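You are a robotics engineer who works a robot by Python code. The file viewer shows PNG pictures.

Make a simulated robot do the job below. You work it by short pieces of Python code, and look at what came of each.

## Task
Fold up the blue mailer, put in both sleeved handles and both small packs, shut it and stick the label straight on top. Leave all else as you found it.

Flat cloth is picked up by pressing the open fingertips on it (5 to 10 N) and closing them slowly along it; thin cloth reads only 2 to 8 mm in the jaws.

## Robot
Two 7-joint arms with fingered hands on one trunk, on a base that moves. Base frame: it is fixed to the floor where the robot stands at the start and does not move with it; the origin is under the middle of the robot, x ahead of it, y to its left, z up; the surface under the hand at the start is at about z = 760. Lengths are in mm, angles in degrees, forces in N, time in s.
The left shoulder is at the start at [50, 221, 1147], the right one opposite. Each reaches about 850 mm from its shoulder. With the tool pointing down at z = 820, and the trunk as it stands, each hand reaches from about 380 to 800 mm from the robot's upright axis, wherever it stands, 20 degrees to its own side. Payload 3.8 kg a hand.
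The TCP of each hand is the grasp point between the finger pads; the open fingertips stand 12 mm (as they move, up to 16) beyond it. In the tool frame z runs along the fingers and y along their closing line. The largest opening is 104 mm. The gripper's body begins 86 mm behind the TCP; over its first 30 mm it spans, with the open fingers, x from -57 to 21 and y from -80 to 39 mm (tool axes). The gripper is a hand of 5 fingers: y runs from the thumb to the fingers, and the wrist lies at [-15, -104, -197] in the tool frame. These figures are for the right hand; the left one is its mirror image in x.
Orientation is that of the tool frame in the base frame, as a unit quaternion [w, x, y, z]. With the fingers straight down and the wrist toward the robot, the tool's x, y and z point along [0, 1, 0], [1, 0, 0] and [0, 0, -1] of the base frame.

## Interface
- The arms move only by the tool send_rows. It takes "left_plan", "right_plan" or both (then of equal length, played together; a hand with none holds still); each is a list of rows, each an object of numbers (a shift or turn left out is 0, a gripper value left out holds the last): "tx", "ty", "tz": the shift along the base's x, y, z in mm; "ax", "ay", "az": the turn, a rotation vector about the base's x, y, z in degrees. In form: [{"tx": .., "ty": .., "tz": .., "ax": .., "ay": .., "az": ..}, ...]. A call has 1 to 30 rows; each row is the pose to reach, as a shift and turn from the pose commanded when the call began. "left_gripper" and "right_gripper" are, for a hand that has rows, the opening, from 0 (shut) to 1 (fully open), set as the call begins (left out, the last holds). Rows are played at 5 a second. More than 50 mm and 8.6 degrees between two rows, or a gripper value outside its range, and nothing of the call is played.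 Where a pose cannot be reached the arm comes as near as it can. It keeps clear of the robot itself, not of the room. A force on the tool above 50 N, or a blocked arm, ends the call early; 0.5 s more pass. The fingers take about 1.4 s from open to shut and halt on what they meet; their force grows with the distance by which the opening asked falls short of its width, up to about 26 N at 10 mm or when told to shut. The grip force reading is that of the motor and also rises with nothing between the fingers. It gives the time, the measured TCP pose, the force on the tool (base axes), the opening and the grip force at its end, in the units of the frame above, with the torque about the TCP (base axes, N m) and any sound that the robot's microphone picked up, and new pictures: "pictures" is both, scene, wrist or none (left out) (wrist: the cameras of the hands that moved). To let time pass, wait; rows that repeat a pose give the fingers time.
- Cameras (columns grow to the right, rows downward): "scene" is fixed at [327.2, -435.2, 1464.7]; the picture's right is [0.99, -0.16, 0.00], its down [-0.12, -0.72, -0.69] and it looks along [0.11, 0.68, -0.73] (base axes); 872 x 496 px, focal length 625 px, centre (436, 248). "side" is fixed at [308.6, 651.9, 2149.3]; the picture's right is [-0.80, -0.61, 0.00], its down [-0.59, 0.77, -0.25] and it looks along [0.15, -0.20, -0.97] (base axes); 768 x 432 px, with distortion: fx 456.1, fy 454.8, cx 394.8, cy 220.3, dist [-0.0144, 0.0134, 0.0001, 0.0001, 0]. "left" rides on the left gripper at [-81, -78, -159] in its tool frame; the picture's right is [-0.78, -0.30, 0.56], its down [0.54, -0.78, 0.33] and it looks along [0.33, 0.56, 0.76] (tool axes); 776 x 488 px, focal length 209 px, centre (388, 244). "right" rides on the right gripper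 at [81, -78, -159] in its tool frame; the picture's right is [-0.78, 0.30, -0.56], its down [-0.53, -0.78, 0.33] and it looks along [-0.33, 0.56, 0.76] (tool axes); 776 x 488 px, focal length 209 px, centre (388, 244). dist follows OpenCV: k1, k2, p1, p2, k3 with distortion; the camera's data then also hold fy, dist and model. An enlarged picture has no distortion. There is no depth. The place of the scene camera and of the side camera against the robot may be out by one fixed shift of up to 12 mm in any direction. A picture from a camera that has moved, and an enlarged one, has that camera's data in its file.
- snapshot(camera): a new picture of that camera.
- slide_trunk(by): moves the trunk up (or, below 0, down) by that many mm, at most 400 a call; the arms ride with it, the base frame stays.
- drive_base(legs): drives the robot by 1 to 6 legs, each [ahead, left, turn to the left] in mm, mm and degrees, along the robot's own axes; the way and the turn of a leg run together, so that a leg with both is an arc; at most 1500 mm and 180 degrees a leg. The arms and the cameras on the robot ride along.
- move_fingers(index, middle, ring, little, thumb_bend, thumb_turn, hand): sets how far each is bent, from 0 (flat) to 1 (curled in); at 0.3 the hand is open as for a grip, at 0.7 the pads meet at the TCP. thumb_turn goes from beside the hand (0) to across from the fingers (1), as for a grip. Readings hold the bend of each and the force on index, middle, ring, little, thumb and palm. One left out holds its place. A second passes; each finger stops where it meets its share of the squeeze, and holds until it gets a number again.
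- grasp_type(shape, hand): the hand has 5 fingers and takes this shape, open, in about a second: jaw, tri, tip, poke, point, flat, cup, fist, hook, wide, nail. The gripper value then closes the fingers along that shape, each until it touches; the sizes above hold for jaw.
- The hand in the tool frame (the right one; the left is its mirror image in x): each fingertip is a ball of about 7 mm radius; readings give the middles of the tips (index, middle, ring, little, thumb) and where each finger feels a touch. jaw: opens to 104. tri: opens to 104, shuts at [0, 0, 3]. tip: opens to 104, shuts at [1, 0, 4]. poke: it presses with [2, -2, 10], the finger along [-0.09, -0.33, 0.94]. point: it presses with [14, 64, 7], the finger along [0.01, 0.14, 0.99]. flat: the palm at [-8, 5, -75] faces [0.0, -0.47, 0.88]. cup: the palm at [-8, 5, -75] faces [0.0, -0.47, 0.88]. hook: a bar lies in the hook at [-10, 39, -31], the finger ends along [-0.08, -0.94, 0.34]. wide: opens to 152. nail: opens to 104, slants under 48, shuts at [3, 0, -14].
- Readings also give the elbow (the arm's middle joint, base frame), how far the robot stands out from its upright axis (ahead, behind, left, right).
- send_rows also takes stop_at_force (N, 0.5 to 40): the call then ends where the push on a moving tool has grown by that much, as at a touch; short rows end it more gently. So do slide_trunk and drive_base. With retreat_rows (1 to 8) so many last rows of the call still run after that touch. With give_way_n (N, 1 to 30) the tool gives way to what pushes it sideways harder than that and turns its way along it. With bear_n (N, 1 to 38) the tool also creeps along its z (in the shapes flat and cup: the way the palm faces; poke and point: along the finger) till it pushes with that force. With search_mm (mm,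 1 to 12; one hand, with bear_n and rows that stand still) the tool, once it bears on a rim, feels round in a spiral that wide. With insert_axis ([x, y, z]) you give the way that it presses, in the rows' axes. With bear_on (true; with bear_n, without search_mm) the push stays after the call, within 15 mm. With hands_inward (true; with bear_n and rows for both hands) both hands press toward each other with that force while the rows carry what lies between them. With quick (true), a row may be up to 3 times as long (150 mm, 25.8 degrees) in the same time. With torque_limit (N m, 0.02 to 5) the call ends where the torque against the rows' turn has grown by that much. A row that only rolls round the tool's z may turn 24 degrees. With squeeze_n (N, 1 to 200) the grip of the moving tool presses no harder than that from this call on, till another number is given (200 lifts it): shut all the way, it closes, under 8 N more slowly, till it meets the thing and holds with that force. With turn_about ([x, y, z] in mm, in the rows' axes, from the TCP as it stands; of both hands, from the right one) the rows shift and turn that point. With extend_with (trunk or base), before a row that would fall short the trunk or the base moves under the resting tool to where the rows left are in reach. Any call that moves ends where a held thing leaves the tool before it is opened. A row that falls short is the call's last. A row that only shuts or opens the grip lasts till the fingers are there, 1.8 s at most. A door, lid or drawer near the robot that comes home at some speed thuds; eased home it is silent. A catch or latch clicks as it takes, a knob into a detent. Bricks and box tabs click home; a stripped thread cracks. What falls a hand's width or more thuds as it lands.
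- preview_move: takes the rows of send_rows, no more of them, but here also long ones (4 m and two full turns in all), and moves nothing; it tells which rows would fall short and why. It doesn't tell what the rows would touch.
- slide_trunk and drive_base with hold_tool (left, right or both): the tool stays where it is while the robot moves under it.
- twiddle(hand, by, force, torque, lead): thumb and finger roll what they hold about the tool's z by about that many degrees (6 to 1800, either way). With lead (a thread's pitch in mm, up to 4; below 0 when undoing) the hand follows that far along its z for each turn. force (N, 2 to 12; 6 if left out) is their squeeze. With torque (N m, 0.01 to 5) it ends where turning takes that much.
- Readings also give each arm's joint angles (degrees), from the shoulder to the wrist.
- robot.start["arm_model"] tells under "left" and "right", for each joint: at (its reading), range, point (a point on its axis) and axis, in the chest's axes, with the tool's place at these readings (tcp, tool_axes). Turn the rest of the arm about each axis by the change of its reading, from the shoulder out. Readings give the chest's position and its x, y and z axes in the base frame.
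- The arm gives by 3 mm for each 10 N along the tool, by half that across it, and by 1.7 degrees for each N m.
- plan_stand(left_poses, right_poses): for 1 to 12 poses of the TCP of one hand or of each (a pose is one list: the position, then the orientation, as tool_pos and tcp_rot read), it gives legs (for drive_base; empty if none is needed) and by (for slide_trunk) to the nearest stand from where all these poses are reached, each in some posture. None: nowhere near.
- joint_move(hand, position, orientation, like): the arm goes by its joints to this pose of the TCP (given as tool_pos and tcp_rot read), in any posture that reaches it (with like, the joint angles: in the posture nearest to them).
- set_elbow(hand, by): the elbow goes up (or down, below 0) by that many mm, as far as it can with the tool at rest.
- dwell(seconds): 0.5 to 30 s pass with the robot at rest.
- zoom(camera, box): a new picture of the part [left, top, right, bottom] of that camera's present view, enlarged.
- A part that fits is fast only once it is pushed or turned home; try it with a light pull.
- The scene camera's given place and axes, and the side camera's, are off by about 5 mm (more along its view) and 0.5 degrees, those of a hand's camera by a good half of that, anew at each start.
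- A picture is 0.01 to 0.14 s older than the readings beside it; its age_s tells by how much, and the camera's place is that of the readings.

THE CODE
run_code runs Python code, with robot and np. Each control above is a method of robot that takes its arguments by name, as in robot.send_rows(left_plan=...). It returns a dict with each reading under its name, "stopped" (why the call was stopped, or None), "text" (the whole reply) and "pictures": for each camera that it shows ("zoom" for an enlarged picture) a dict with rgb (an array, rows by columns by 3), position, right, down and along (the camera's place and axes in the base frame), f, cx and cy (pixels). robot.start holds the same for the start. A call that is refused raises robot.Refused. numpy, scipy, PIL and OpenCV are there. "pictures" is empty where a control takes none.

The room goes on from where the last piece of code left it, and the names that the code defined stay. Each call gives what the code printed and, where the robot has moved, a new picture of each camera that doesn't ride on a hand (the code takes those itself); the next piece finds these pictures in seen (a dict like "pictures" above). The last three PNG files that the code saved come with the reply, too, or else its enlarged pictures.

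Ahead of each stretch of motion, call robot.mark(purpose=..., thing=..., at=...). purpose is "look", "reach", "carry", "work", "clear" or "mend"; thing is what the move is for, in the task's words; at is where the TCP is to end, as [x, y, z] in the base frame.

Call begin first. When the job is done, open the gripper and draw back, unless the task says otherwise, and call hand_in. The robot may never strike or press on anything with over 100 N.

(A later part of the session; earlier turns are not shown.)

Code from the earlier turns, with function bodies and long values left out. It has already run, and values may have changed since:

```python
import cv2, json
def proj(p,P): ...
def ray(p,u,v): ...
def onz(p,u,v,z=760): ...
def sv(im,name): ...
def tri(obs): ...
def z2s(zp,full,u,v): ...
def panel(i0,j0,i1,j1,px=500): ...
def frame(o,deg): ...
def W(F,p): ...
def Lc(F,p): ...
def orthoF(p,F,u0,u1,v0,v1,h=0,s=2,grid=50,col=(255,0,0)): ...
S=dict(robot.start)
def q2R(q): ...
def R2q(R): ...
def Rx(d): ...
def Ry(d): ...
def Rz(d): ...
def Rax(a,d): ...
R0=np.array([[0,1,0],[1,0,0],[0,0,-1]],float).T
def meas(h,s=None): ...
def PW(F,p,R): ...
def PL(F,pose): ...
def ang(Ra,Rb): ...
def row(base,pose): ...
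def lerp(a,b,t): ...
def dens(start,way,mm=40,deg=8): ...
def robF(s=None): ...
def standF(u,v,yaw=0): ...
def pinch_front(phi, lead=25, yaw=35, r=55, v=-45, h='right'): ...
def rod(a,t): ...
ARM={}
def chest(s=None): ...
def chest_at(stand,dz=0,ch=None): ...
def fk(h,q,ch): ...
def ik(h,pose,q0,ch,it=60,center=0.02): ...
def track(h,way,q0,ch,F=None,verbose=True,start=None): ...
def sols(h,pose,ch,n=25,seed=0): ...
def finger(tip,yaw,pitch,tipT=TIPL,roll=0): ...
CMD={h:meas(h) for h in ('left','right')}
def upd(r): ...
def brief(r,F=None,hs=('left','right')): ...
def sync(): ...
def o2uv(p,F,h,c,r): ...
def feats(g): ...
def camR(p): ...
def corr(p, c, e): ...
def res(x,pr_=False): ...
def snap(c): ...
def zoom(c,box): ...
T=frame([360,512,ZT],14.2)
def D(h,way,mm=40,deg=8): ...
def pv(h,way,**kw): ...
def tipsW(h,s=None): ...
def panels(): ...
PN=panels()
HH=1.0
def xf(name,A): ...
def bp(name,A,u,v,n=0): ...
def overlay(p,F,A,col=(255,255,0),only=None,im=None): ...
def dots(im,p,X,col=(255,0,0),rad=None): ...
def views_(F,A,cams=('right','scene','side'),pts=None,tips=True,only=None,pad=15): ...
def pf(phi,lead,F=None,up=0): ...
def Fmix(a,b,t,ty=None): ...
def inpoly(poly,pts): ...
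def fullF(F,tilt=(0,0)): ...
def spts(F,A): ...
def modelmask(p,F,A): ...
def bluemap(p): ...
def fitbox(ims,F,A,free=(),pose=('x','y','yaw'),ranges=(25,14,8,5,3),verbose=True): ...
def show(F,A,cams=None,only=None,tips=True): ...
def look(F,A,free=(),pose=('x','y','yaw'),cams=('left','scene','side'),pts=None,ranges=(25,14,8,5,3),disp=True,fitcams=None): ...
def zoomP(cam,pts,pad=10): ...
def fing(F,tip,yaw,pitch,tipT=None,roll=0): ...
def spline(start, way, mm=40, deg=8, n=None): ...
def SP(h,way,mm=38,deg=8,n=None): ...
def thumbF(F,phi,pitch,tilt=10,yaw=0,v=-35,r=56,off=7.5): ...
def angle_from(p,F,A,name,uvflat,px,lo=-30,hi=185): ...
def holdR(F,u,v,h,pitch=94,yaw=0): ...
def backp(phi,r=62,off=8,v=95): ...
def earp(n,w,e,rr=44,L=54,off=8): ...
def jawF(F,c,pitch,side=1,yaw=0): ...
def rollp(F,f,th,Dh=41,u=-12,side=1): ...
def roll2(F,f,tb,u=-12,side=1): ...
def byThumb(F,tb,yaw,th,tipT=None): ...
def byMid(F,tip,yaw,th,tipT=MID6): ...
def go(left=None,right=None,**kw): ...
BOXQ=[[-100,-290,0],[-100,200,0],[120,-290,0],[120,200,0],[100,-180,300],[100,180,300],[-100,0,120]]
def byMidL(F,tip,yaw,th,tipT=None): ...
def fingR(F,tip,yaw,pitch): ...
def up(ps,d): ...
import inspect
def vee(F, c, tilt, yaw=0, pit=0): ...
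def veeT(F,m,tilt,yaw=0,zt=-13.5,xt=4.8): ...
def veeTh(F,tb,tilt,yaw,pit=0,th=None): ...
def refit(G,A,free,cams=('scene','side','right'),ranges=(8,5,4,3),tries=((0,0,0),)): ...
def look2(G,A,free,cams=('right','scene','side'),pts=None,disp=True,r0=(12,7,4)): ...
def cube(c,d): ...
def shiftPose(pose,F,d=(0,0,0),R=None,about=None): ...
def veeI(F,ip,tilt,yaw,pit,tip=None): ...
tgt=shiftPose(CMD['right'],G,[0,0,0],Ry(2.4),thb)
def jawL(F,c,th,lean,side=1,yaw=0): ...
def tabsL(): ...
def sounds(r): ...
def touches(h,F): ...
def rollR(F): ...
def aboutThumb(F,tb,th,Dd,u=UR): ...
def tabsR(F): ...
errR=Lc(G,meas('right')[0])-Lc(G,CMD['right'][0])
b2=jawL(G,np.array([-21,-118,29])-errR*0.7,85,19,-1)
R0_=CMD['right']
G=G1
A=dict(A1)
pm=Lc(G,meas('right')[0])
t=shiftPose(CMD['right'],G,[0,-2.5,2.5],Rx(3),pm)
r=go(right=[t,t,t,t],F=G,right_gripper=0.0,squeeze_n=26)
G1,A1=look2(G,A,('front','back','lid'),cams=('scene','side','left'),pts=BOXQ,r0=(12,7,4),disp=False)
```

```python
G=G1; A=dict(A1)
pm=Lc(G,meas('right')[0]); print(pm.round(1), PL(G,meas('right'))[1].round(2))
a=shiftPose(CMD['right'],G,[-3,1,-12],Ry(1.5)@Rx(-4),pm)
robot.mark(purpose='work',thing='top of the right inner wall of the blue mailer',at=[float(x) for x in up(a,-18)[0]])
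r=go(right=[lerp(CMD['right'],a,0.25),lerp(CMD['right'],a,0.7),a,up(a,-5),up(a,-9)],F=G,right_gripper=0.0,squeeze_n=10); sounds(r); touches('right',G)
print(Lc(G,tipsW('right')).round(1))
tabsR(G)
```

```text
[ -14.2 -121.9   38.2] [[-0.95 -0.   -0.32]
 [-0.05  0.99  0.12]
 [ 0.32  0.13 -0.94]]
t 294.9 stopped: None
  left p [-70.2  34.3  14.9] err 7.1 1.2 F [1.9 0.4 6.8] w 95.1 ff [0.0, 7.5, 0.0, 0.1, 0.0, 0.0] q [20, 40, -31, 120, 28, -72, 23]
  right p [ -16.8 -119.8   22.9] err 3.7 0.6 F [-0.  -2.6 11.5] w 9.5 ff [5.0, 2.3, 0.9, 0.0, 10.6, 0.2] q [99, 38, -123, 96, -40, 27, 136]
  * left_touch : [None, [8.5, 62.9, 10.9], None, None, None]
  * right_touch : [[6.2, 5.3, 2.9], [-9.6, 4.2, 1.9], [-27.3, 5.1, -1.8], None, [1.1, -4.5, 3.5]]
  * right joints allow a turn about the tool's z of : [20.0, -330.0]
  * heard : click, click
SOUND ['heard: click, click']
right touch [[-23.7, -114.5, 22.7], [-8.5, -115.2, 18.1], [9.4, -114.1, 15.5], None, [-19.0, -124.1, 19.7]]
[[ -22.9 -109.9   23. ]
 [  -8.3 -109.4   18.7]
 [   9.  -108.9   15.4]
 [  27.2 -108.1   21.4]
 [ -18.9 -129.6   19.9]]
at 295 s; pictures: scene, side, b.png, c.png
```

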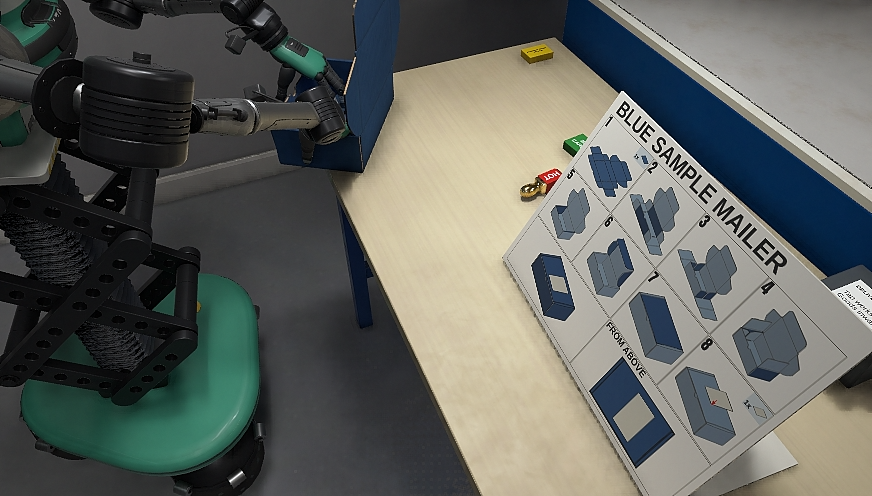

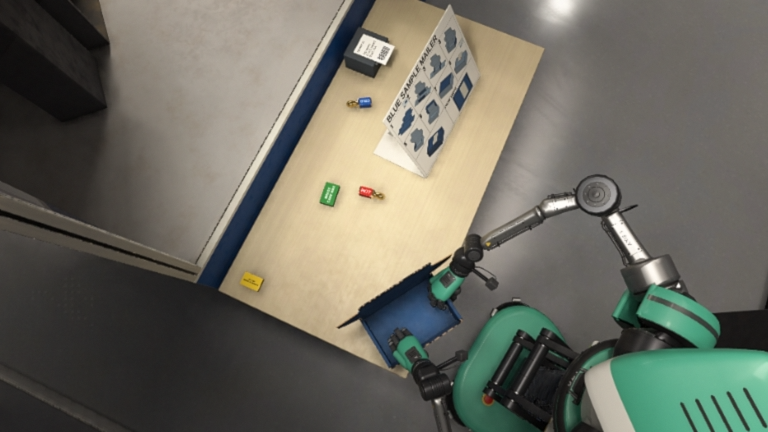

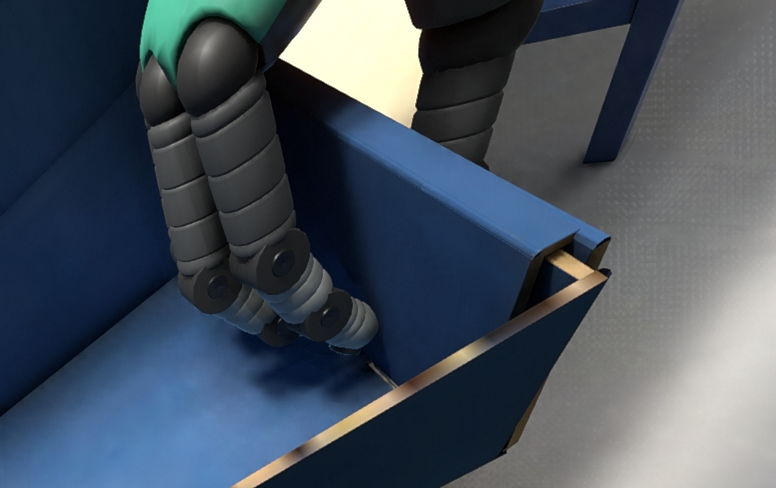

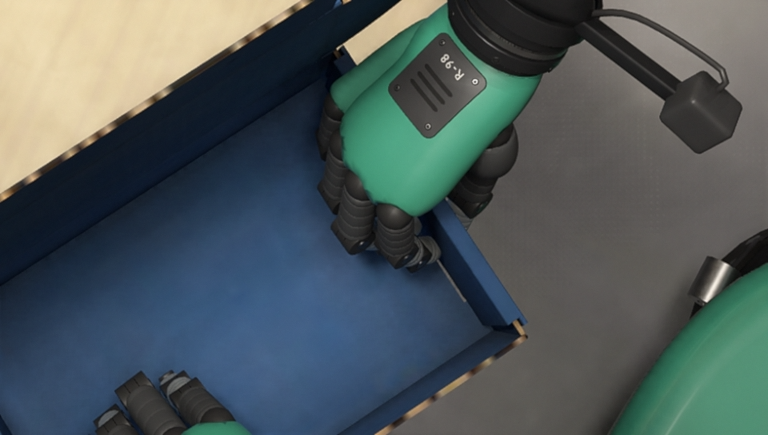

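```python
A.update(topR=90,inR=90,eFR=90,eBR=90)
ZS=zoomP('side',W(T,np.array([[50,-330,0],[540,-330,0],[50,-820,0],[540,-820,0],[220,-800,270]])),4)
sv(ZS['rgb'],'a.png')
sv(orthoF(ZS,T,150,540,-800,-300,15,s=2),'b.png')
ZC=zoom('scene',[760,200,872,420]); sv(ZC['rgb'],'c.png')
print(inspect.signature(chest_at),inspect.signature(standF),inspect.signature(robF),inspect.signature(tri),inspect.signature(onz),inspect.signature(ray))
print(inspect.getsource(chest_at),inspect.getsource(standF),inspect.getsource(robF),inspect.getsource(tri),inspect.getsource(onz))
print(robot.start['text'][:2500] if 'text' in robot.start else '')
```

```text
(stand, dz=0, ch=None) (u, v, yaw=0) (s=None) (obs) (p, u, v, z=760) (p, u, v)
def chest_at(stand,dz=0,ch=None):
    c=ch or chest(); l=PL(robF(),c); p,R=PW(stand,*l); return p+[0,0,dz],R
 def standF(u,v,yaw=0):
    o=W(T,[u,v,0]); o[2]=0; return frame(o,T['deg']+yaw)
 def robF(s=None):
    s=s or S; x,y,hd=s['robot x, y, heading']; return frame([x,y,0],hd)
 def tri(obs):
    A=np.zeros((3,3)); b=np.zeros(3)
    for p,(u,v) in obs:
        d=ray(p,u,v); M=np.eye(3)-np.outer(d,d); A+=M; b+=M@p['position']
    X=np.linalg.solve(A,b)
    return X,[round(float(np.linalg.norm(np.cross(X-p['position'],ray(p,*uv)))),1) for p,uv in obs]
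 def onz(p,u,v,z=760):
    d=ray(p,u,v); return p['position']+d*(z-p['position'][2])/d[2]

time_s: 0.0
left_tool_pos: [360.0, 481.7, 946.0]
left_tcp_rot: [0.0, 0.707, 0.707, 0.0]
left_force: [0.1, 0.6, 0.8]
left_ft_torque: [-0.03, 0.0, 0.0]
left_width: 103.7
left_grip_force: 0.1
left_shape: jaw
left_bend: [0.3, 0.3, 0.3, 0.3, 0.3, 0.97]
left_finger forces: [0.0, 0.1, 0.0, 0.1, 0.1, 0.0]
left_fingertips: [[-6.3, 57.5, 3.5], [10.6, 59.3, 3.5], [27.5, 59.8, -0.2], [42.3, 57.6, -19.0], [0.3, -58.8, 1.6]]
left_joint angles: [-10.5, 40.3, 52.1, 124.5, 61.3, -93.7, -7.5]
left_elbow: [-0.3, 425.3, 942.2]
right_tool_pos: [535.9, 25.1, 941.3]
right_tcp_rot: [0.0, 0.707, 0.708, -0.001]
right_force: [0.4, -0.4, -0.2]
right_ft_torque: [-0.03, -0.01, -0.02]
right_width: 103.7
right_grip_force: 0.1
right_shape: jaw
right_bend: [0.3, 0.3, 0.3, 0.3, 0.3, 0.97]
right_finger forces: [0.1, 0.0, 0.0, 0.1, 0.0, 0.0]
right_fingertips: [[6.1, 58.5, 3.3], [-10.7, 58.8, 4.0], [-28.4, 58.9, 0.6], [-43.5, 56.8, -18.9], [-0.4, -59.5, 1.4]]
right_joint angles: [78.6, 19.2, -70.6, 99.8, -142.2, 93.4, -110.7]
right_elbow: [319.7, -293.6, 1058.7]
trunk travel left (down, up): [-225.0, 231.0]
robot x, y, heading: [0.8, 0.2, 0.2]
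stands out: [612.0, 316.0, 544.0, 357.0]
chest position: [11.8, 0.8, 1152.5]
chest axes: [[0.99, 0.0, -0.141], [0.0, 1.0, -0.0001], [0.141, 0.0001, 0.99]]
at 299 s; pictures: a.png, b.png, c.png
```

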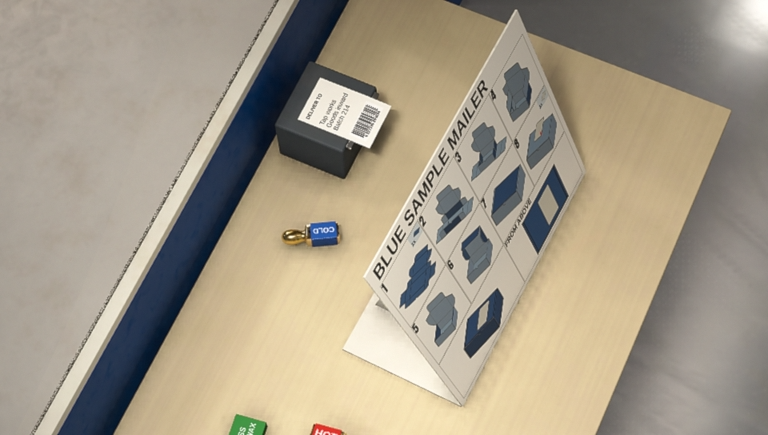

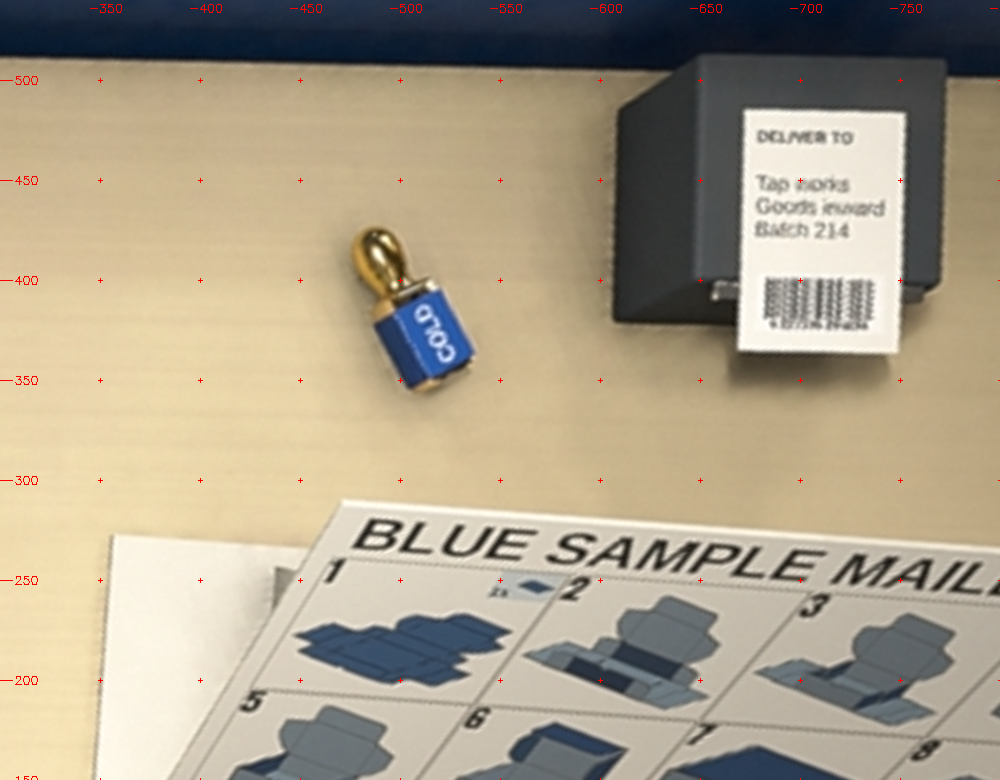

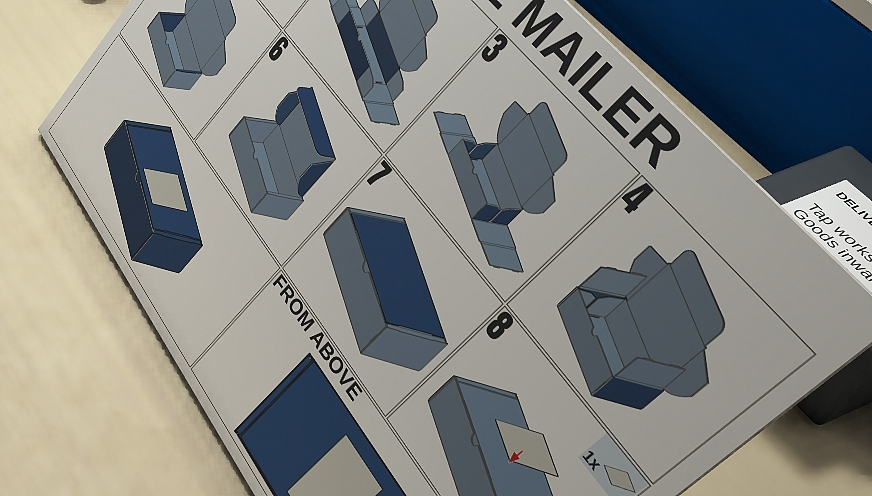

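```python
def TT(obs):
    X,e=tri(obs); return Lc(T,X).round(1),e
print('disp top far-left',TT([(ZS,(276,125)),(ZC,(848,147))]))
print('label far-left',TT([(ZS,(298,118)),(ZC,(838,180))]))
for h in (75,80,85,90):
    print(h,[Lc(T,onz(ZS,*q,z=762+h)).round().tolist()[:2] for q in ((298,118),(320,77),(391,106),(369,148))],[Lc(T,onz(ZS,*q,z=762+h)).round().tolist()[:2] for q in ((276,125),(311,62),(378,88),(345,151))])
print('disp bottom',[Lc(T,onz(ZS,*q,z=762)).round().tolist()[:2] for q in ((278,152),(343,177))])
print('sheet bottom',[Lc(T,onz(ZS,*q,z=762)).round().tolist()[:2] for q in ((462,404),(584,174),(343,349))])
sc=snap('scene')
print('sheet top-left',TT([(ZS,(364,277)),(sc,(622,91))]))
print('table far-right, near-right',[Lc(T,onz(ZS,*q,z=762)).round().tolist()[:2] for q in ((730,110),(462,3))])
def hp(F,c,head,th,roll=0):
    return PW(F,np.array(c,float),Rz(head)@Rx(roll)@Ry(th-90)@R0)
for nm,h,ps in (('yellow','left',hp(T,[450,170,12],10,65)),('cold','right',hp(T,[368,-515,15],-65,65)),('cold','left',hp(T,[368,-515,15],-65,65))):
    q=mat2q(ps[1]) if 'mat2q' in globals() else None
    if q is None:
        from scipy.spatial.transform import Rotation as Ro
        x=Ro.from_matrix(ps[1]).as_quat(); q=[x[3],x[0],x[1],x[2]]
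    r=robot.plan_stand(**{h+'_poses':[[float(v) for v in ps[0]]+[float(v) for v in q]]}); print(nm,h,r['text'].split('\n')[:3])
side=snap('side'); sv(side['rgb'],'a.png')
```

```text
disp top far-left (array([ 487.7, -615.7,   74.4]), [0.6, 0.6])
label far-left (array([ 459.7, -634.4,   77.9]), [3.1, 3.1])
75 [[463.0, -639.0], [462.0, -714.0], [347.0, -710.0], [349.0, -634.0]] [[488.0, -616.0], [485.0, -732.0], [377.0, -730.0], [379.0, -616.0]]
80 [[462.0, -636.0], [460.0, -711.0], [346.0, -706.0], [348.0, -631.0]] [[486.0, -613.0], [483.0, -729.0], [375.0, -727.0], [378.0, -613.0]]
85 [[460.0, -633.0], [458.0, -707.0], [344.0, -703.0], [347.0, -628.0]] [[484.0, -610.0], [481.0, -725.0], [374.0, -723.0], [376.0, -610.0]]
90 [[458.0, -630.0], [457.0, -704.0], [343.0, -700.0], [345.0, -625.0]] [[482.0, -607.0], [479.0, -722.0], [372.0, -720.0], [375.0, -607.0]]
disp bottom [[495.0, -618.0], [387.0, -618.0]]
sheet bottom [[86.0, -352.0], [55.0, -764.0], [275.0, -363.0]]
sheet top-left (array([ 232.4, -357.9,  265.6]), [0.2, 0.2])
table far-right, near-right [[-113.0, -955.0], [338.0, -975.0]]
yellow left ['legs: [[225.0, -75.0, 0.0]]', 'by: -100.0']
cold right ['legs: [[225.0, -75.0, 0.0], [0.0, 0.0, 30.0]]', 'by: -100.0']
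cold left ['legs: [[300.0, -375.0, 0.0]]', 'by: -200.0']
at 301 s; pictures: scene, side, a.png
```

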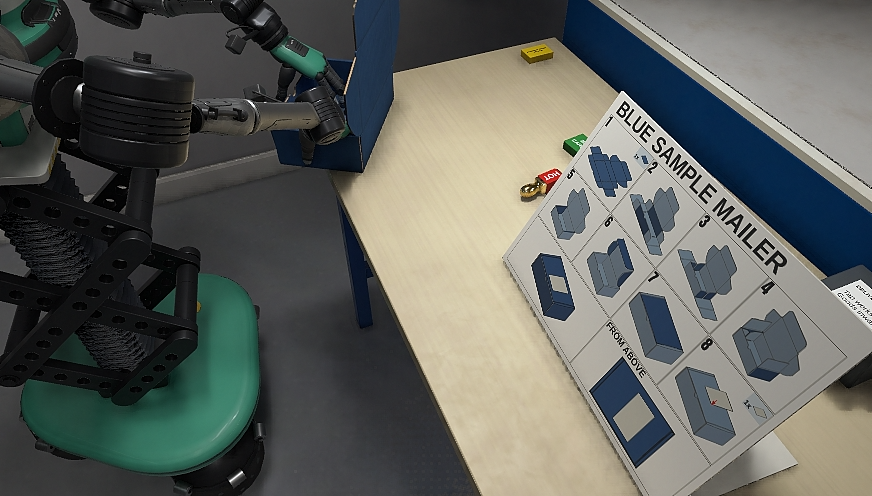

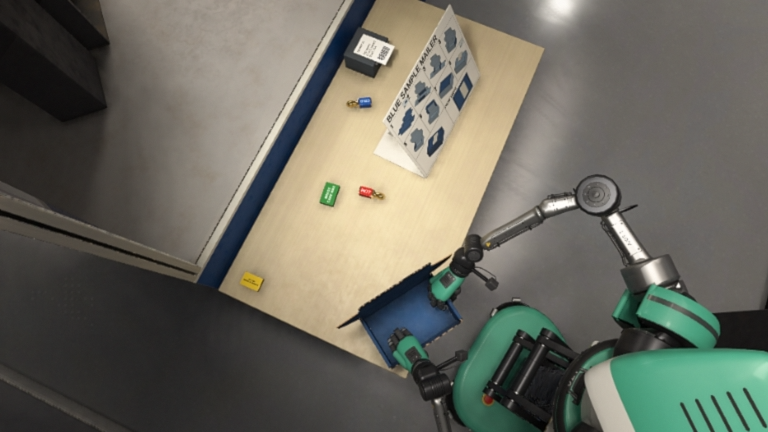

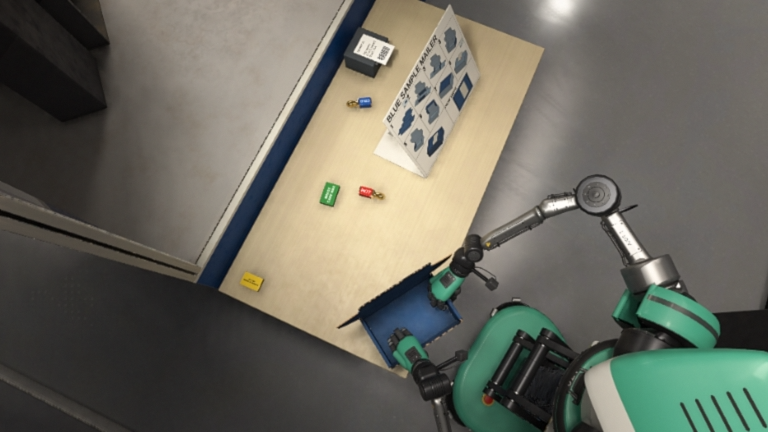

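```python
RF=robF(); print(Lc(T,RF['o']),RF['deg']-T['deg'])
sc=snap('scene')
print('estop',[ (Lc(RF,tri([(side,(487,399)),(sc,(100,345))])[0]).round())])
print('front wheel?',tri([(side,(511,300)),(sc,(258,430))]))
sv(orthoF(sc,RF,-400,500,-450,450,280,s=0.9,grid=100),'a.png')
sv(orthoF(side,RF,-300,500,-450,450,280,s=0.9,grid=100),'b.png')
z=zoom('scene',[0,0,420,496]); sv(z['rgb'],'c.png')
```

```text
[-544.50693212   97.55224688 -762.        ] -10.299999999999999
estop [array([-27., 110., 236.])]
front wheel? (array([ 36.64557342, 249.54832125, 273.63526159]), [14.3, 14.3])
at 304 s; pictures: a.png, b.png, c.png
```

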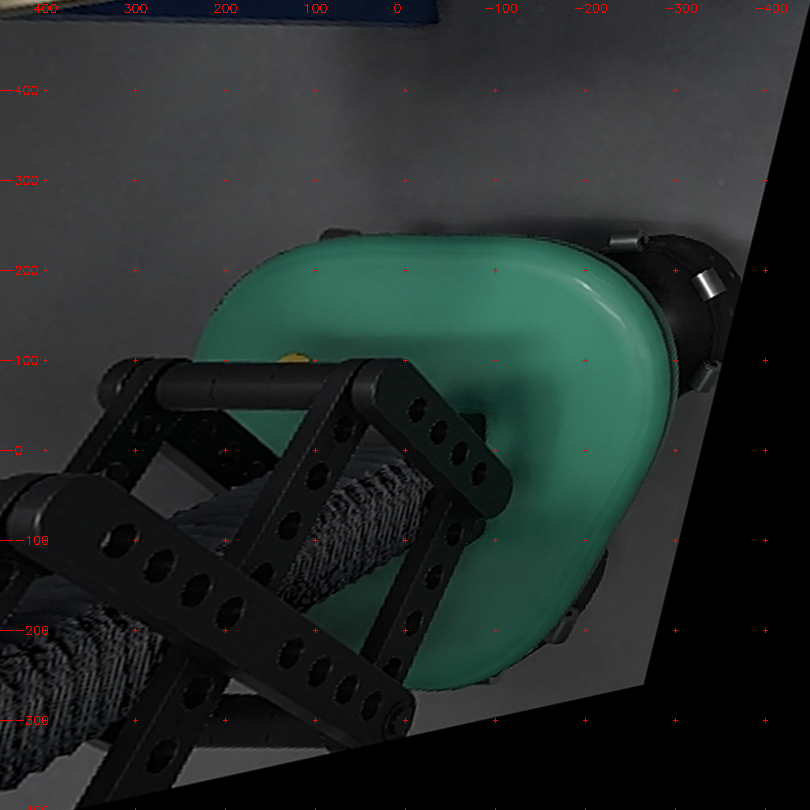

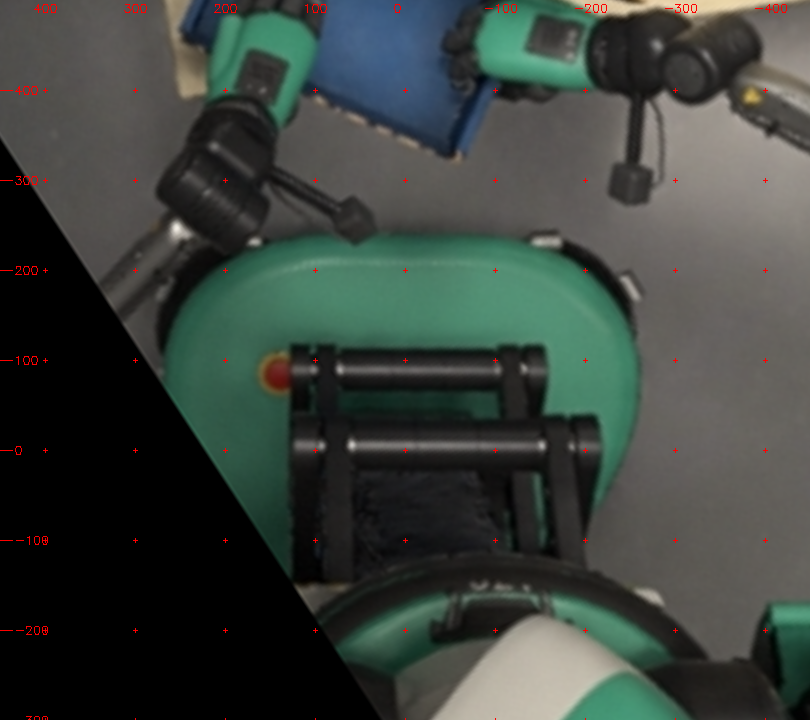

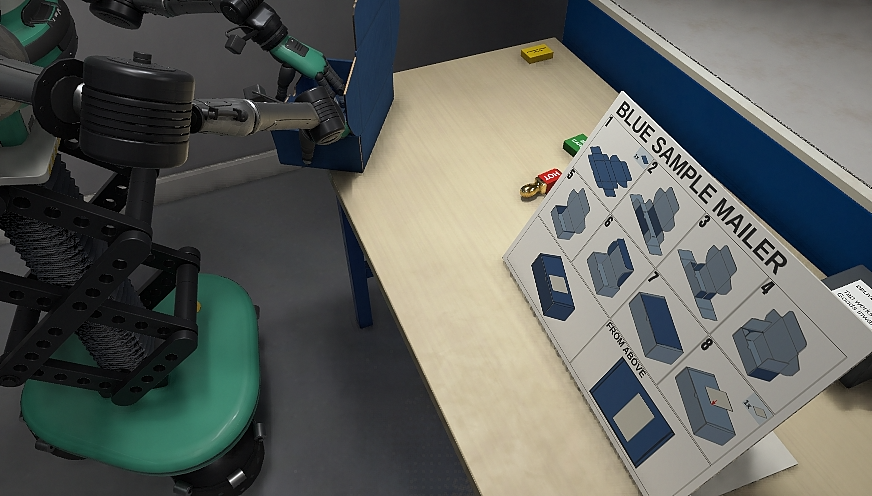

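```python
def two(pts,hh,box,s=4):
    zs=zoomP('side',W(T,np.array(pts,float)),6); zc=zoomP('scene',W(T,np.array(pts,float)),6)
    return zs,zc,np.hstack([orthoF(zs,T,*box,hh,s=s,grid=25),orthoF(zc,T,*box,hh,s=s,grid=25)])
zsH,zcH,im=two([[160,-130,0],[400,-130,0],[160,-280,0],[400,-280,40]],25,(160,400,-280,-130),3); sv(im,'a.png')
zsY,zcY,im=two([[390,230,0],[510,230,0],[390,110,0],[510,110,30]],22,(390,510,110,230),4); sv(im,'b.png')
zsC=zoomP('side',W(T,np.array([[320,-450,0],[450,-450,0],[320,-570,0],[450,-570,30]],float)),4); sv(orthoF(zsC,T,320,450,-570,-450,28,s=5,grid=25),'c.png')
```

```text
at 307 s; pictures: a.png, b.png, c.png
```

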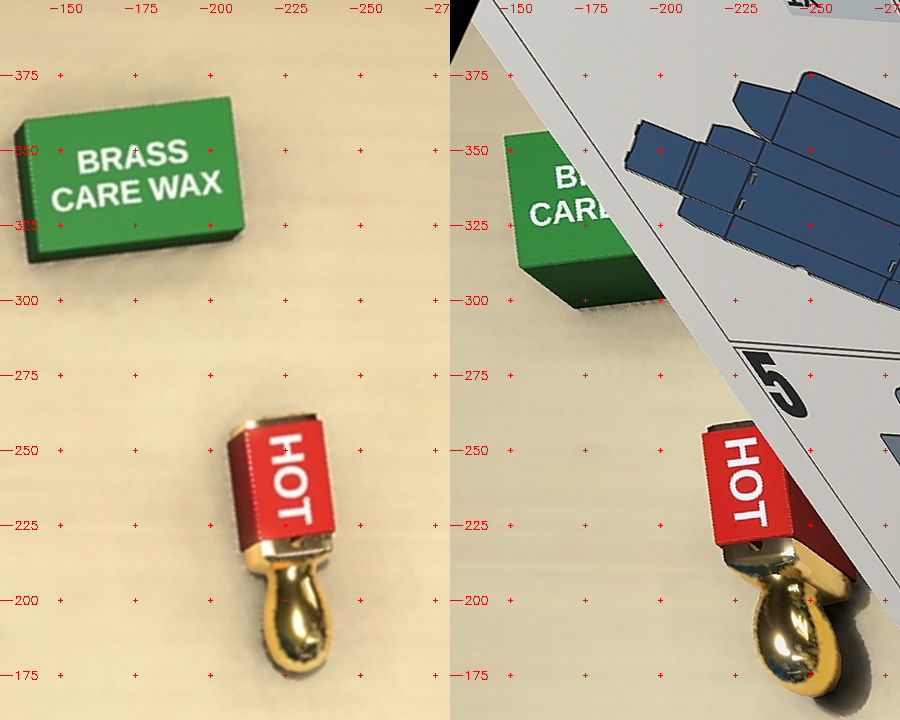

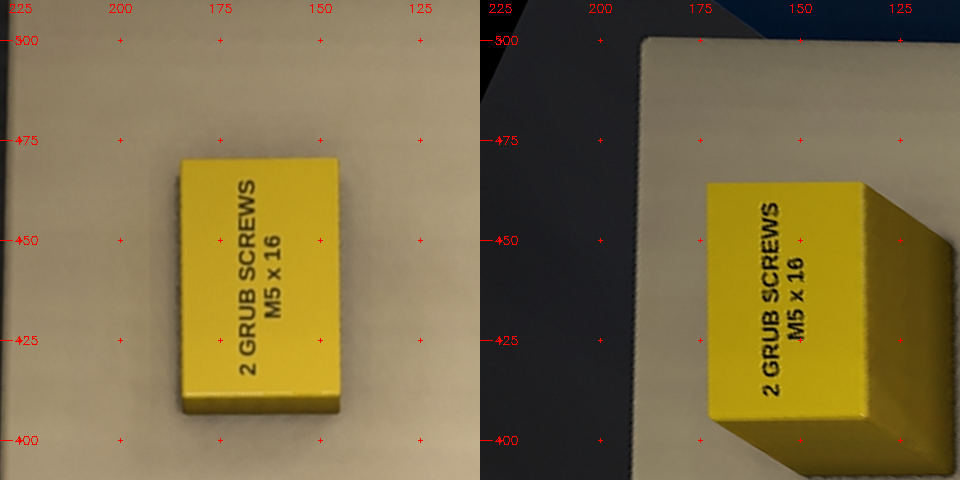

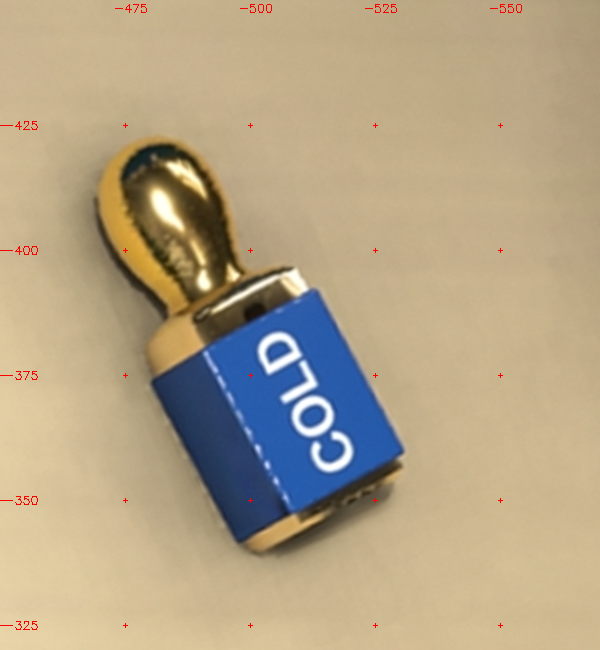

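```python
ITEM=dict(hot=dict(c=[239,-227],ax=6,w=26,H=26.5),cold=dict(c=[370,-511.5],ax=27,w=26,H=26.5),green=dict(c=[344,-176],ax=-84,w=44,H=17.5),yellow=dict(c=[443,165],ax=0,w=39,H=14.5))
robot.mark(purpose='clear',thing='blue mailer',at=[float(x) for x in up(CMD['left'],115)[0]])
L0=CMD['left']; R1=up(CMD['right'],6)
r=go(left=[up(L0,30),up(L0,70),up(L0,105),shiftPose(L0,G,[-15,10,125])],right=[lerp(CMD['right'],R1,0.6),R1,R1,R1],F=G,right_gripper=0.0,squeeze_n=24); sounds(r)
r=upd(robot.slide_trunk(by=-80,hold_tool='both')); brief(r,G); sync()
print(S['chest position'],S['chest axes'],S['trunk travel left (down, up)'],S['stands out'])
print('chest in robot frame',Lc(robF(),np.array(S['chest position'])).round())
G1,A1=look2(G,A,('front','back','lid'),cams=('scene','side','left'),pts=BOXQ,r0=(12,7,4))
```

```text
t 308.2 stopped: None
  left p [-85.3  46.8 138.5] err 6.3 0.1 F [0.8 0.3 0.4] w 95.1 ff [0.0, 0.0, 0.1, 0.0, 0.0, 0.0] q [30, 42, -23, 130, 42, -92, 24]
  right p [ -17.8 -121.2   23.5] err 2.8 0.2 F [-0.8 -0.5  1.1] w 6.9 ff [10.7, 6.4, 2.6, 0.1, 19.5, 0.1] q [99, 39, -123, 96, -40, 27, 137]
  * right_touch : [[7.0, 6.4, 3.6], [-10.9, 5.5, 2.0], [-26.5, 4.8, -0.7], None, [0.6, -3.4, 1.9]]
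  * left joints allow a turn about the tool's z of : [210.0, -40.0]
  * right joints allow a turn about the tool's z of : [20.0, -330.0]
SOUND []
t 310.1 stopped: None
  left p [-82.9  48.  139.6] err 8.7 0.4 F [-1.4  0.6 -0.1] w 95.1 ff [0.0, 0.1, 0.0, 0.0, 0.1, 0.1] q [47, 39, -17, 137, 52, -109, 29]
  right p [ -17.6 -121.5   23.9] err 2.8 0.4 F [ 0.   0.2 -0.6] w 7.1 ff [12.2, 6.6, 2.0, 0.0, 20.8, 0.0] q [121, 45, -126, 112, -45, 29, 151]
  * right_touch : [[6.7, 5.8, 2.4], [-10.2, 4.9, 1.5], [-27.4, 4.3, -1.3], None, [0.5, -3.6, 2.0]]
[-148.2, 473.1, 1063.6] [[0.9651, 0.0667, -0.2532], [-0.069, 0.9976, 0.0], [0.2526, 0.0174, 0.9674]] [-143.0, 313.0] [525.0, 375.0, 472.0, 488.0]
chest in robot frame [  43.   -3. 1064.]
fit T [-36.3  81.4   0. ] yaw -36.1 {'front': 86.9, 'back': 85.9, 'lid': 3.5} n 538 med 0.33 inl 0.7
at 310 s; pictures: scene, side, a.png, b.png, c.png
```

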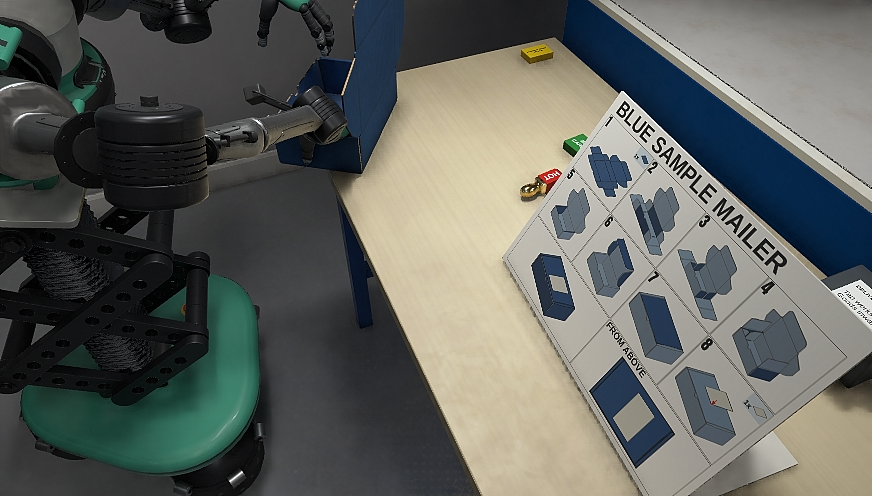

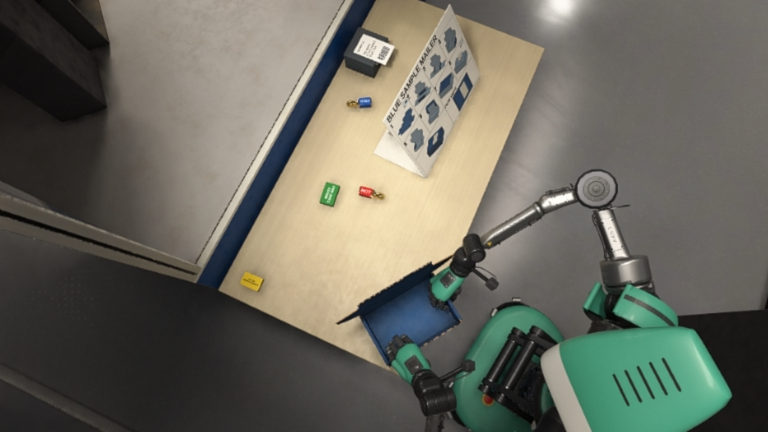

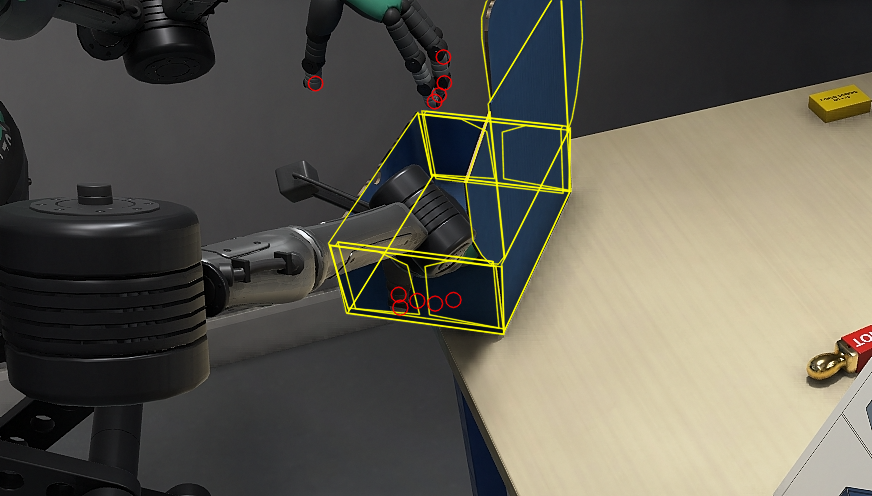

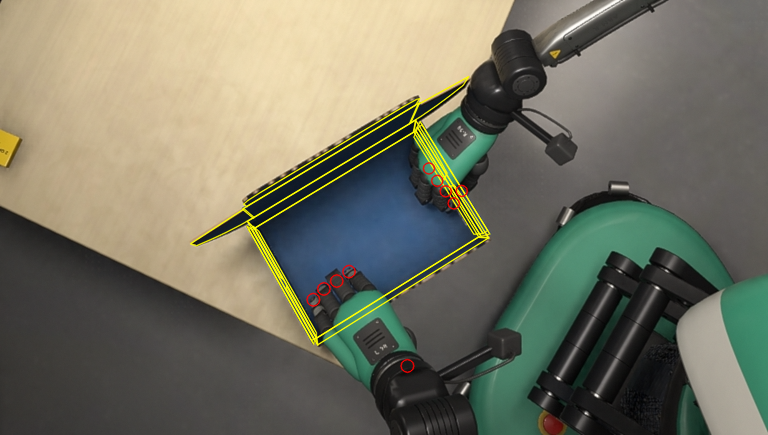

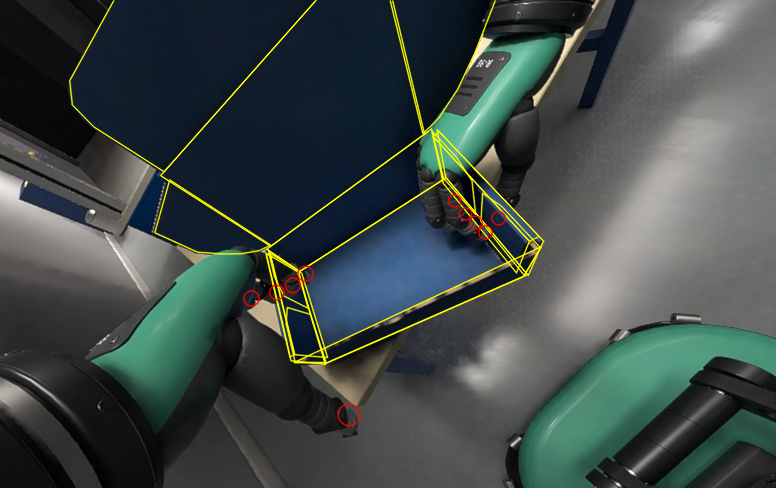

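```python
G,A=G1,A1
for c in ['scene','side']:
    p=snap(c); sv(p['rgb'],c+'.png')
```

```text
at 313 s; pictures: scene.png, side.png
```

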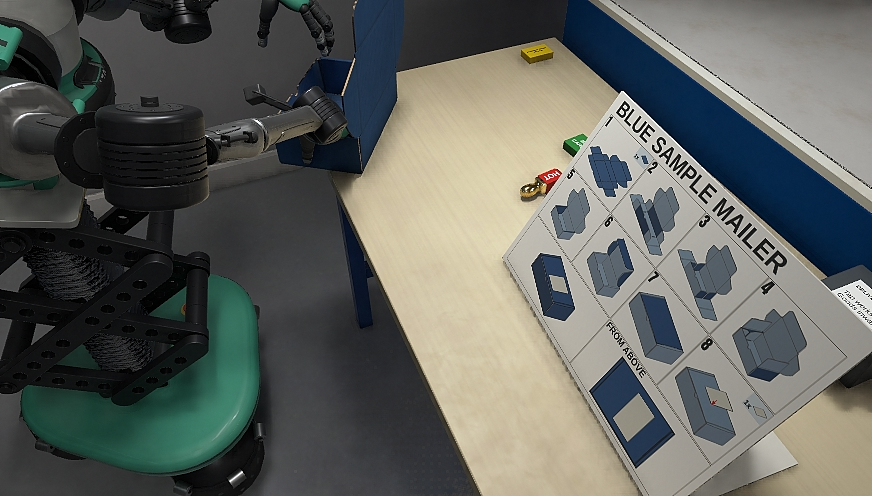

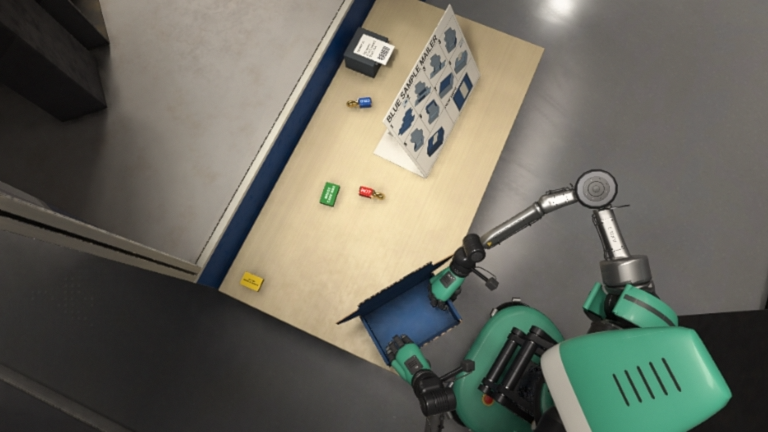

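```python
print(ARM['right'])
ch=chest(); print(ch)
for h in ('left','right'):
    p,R,P,X=fk(h,S[h+'_joint angles'],ch); print(h,Lc(T,P).round(), Lc(T,np.array(S[h+'_elbow'])).round())
print(S['stands out'])
z=zoom('scene',[490,80,872,496]); sv(z['rgb'],'a.png')
z=zoom('scene',[0,0,400,260]); sv(z['rgb'],'b.png')
z=zoom('side',[320,150,640,432]); sv(z['rgb'],'c.png')
```

```text
{'at': array([  78.64,   19.25,  -70.6 ,   99.8 , -142.16,   93.4 , -110.72]), 'rng': array([[ -66.,  170.],
       [ -23.,  147.],
       [-147.,  147.],
       [   2.,  144.],
       [-164.,  164.],
       [-115.,  115.],
       [-172.,  172.]]), 'pt': array([[ 3.970e+01, -1.522e+02,  2.000e-01],
       [ 3.970e+01, -2.212e+02,  2.000e-01],
       [ 1.208e+02, -2.501e+02, -1.610e+01],
       [ 3.210e+02, -2.911e+02, -4.620e+01],
       [ 3.716e+02, -1.983e+02, -1.970e+01],
       [ 4.178e+02,  9.900e+00,  4.550e+01],
       [ 4.568e+02,  9.900e+00,  6.700e+00]]), 'ax': array([[ 0.00000000e+00, -9.99999995e-01, -9.99999995e-05],
       [-1.96904551e-01,  1.00002311e-04, -9.80422658e-01],
       [ 9.25632245e-01, -3.29611482e-01, -1.85906476e-01],
       [ 7.82991281e-02, -3.13696507e-01,  9.46289463e-01],
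       [ 2.07291707e-01,  9.33562654e-01,  2.92388303e-01],
       [-6.60091726e-01,  3.54095561e-01, -6.62491696e-01],
       [ 7.08405593e-01,  1.00000790e-04, -7.05805572e-01]]), 'tcp': array([ 549.1,   24.9, -135. ]), 'R': array([[ 8.53896385e-05,  9.89995436e-01,  1.41099357e-01],
       [ 9.99999975e-01, -1.13609443e-04,  1.91944130e-04],
       [ 2.06054032e-04,  1.41099337e-01, -9.89995422e-01]])}
(array([-148.2,  473.1, 1063.6]), array([[ 0.9651, -0.069 ,  0.2526],
       [ 0.0667,  0.9976,  0.0174],
       [-0.2532,  0.    ,  0.9674]]))
left [[-437.  230.  292.]
 [-425.  298.  292.]
 [-379.  345.  234.]
 [-247.  445.  111.]
 [-197.  378.  181.]
 [-151.  231.  342.]
 [-126.  215.  296.]] [-246.  445.  112.]
right [[-491.  -70.  292.]
 [-504. -138.  292.]
 [-456. -209.  309.]
 [-322. -363.  339.]
 [-240. -307.  294.]
 [-117. -149.  196.]
 [-109. -111.  157.]] [-323. -360.  342.]
[525.0, 375.0, 472.0, 488.0]
at 315 s; pictures: a.png, b.png, c.png
```

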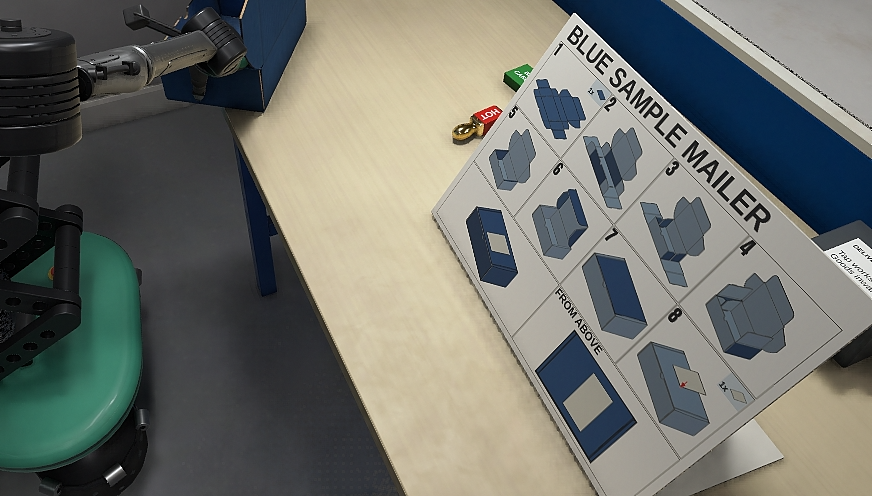

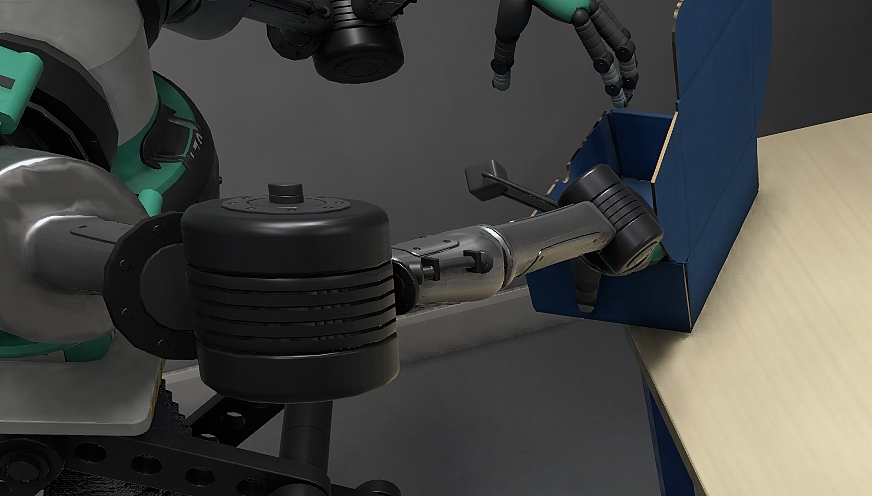

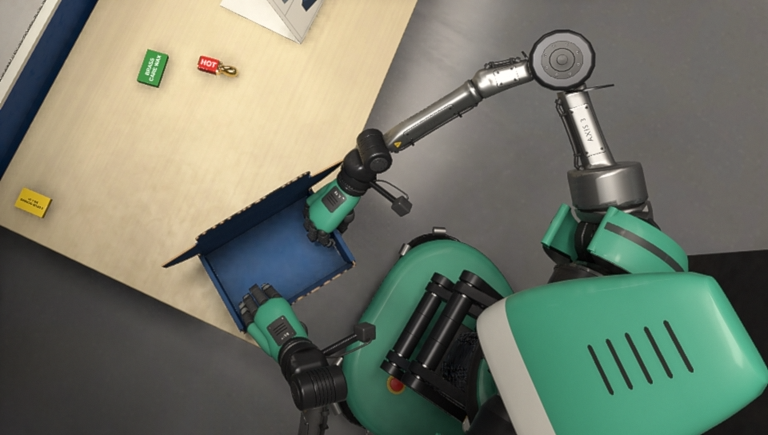

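```python
from scipy.spatial import cKDTree
from matplotlib.path import Path as MPath
def panelpts(Gf,A,names=None,step=10):
    out=[]
    for n in (names or PN):
        poly=np.array(PN[n][3],float); lo,hi=poly.min(0),poly.max(0)
        g=np.array([(a,b) for a in np.arange(lo[0],hi[0]+1,step) for b in np.arange(lo[1],hi[1]+1,step)])
        m=np.array([cv2.pointPolygonTest(poly.astype('f4'),(float(a),float(b)),False)>=0 for a,b in g])
        e=[poly[i]+(poly[(i+1)%len(poly)]-poly[i])*t for i in range(len(poly)) for t in np.linspace(0,1,20)]
        g=np.vstack([g[m],e]); R,t=xf(n,A)
        out.append(W(Gf,np.c_[g,np.full(len(g),HH)]@R.T+t))
    return np.vstack(out)
def quad(a,b,c,d,n=35):
    a,b,c,d=map(np.array,(a,b,c,d))
    return np.array([(a*(1-s)+b*s)*(1-t)+(d*(1-s)+c*s)*t for s in np.linspace(0,1,n) for t in np.linspace(0,1,n)],float)
STAND=W(T,np.vstack([quad((86,-352,0),(55,-764,0),(203,-775,266),(232,-358,266)),quad((275,-363,3),(245,-775,3),(55,-764,3),(86,-352,3))]))
DISP=W(T,np.vstack([quad((378,-616,h_),(378,-731,h_),(488,-731,h_),(488,-616,h_),12) for h_ in (10,40,76)]))
def Gat(u,v,yaw=0): return frame(W(T,[u,v,0]),T['deg']+yaw)
def spheres(h,q,ch,hand=True):
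    p,R,P,X=fk(h,q,ch); m=np.array([1 if h=='right' else -1,1,1]); o=[]
    o.append(('sh',P[1],80)); o.append(('sh',P[2],62))
    for t in np.linspace(0,1,6): o.append(('ua',P[2]+(P[3]-P[2])*t,36))
    o.append(('el',P[3],66))
    for t in np.linspace(0,1,5): o.append(('fa',P[3]+(P[4]-P[3])*t,34))
    for t in np.linspace(0,1,8): o.append(('fa',P[4]+(P[5]-P[4])*t,28))
    o.append(('wr',P[5],36)); o.append(('wr',P[6],42))
    o.append(('cam',p+R@(m*[81,-78,-159]),24))
    if hand:
        for c,r in (((-15,-45,-135),36),((-18,-15,-100),40),((-18,15,-75),36)): o.append(('hb',p+R@(m*c),r))
    return o
def clear(h,q,ch,obs):
    sp=spheres(h,q,ch); C=np.array([s[1] for s in sp]); r=np.array([s[2] for s in sp]); res={}
    for n,t in obs.items():
        d=t.query(C)[0]-r; i=d.argmin(); res[n]=(round(d[i]),sp[i][0])
    L=Lc(T,C); on=(L[:,0]>-100-r)&(L[:,1]<236+r)
    d=np.where(on,L[:,2]-r,999); i=d.argmin(); res['table']=(round(d[i]),sp[i][0])
    d=510-L[:,0]-r; i=d.argmin(); res['part']=(round(d[i]),sp[i][0])
    return res
def OBS(Gf,A): return {'box':cKDTree(panelpts(Gf,A)),'stand':cKDTree(STAND),'disp':cKDTree(DISP)}
def sim(h,way,q0,ch,obs,start=None,verbose=True):
    q=np.array(q0,float); a=start or fk(h,q,ch)[:2]; out=[]
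    for b in way:
        worst=0; cl={}
        for ps in dens(a,[b],40,10):
            q,ep,er,P=ik(h,ps,q,ch,it=16,center=0.1); worst=max(worst,ep+3*er)
            for k,v in clear(h,q,ch,obs).items():
                if k not in cl or v[0]<cl[k][0]: cl[k]=v
        a=b; out.append(q)
        if verbose: print(q.round().astype(int),'err %.0f/%.0f'%(ep+3*er,worst),'elb',Lc(T,P[3]).round().astype(int),{k:v for k,v in cl.items() if v[0]<70})
    return out
print(Lc(G,CMD['right'][0]))
Gt=Gat(30,20,0); ob=OBS(Gt,A)
tgt=PW(Gt,*PL(G,CMD['right']))
o=sim('right',[tgt,up(tgt,120)],S['right_joint angles'],chest(),ob)
for st in [(-300,-60,-8),(-300,0,0),(-330,0,0),(-330,20,8),(-290,-10,23),(-300,40,15),(-360,20,0)]:
    ch=chest_at(standF(*st)); print('STAND',st,'shoulders',[Lc(T,fk(h,S[h+'_joint angles'],ch)[2][1]).round() for h in ('left','right')])
    for h,nm,ps in [('left','yel',hp(T,[443,165,12],0,87)),('right','hot',hp(T,[239,-227,14],-84,85)),('right','green',hp(T,[344,-176,12],6,87))]:
        sh=fk(h,S[h+'_joint angles'],ch)[2][1]; wr=ps[0]+ps[1]@np.array([15 if h=='left' else -15,-104,-197])
        print('  ',nm,round(np.linalg.norm(sh-wr)))
```

```text
Traceback (most recent call last):
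  File "code139", line 2, in <module>
    from matplotlib.path import Path as MPath
ModuleNotFoundError: No module named 'matplotlib'
at 315 s; pictures: none, as the robot has not moved
```

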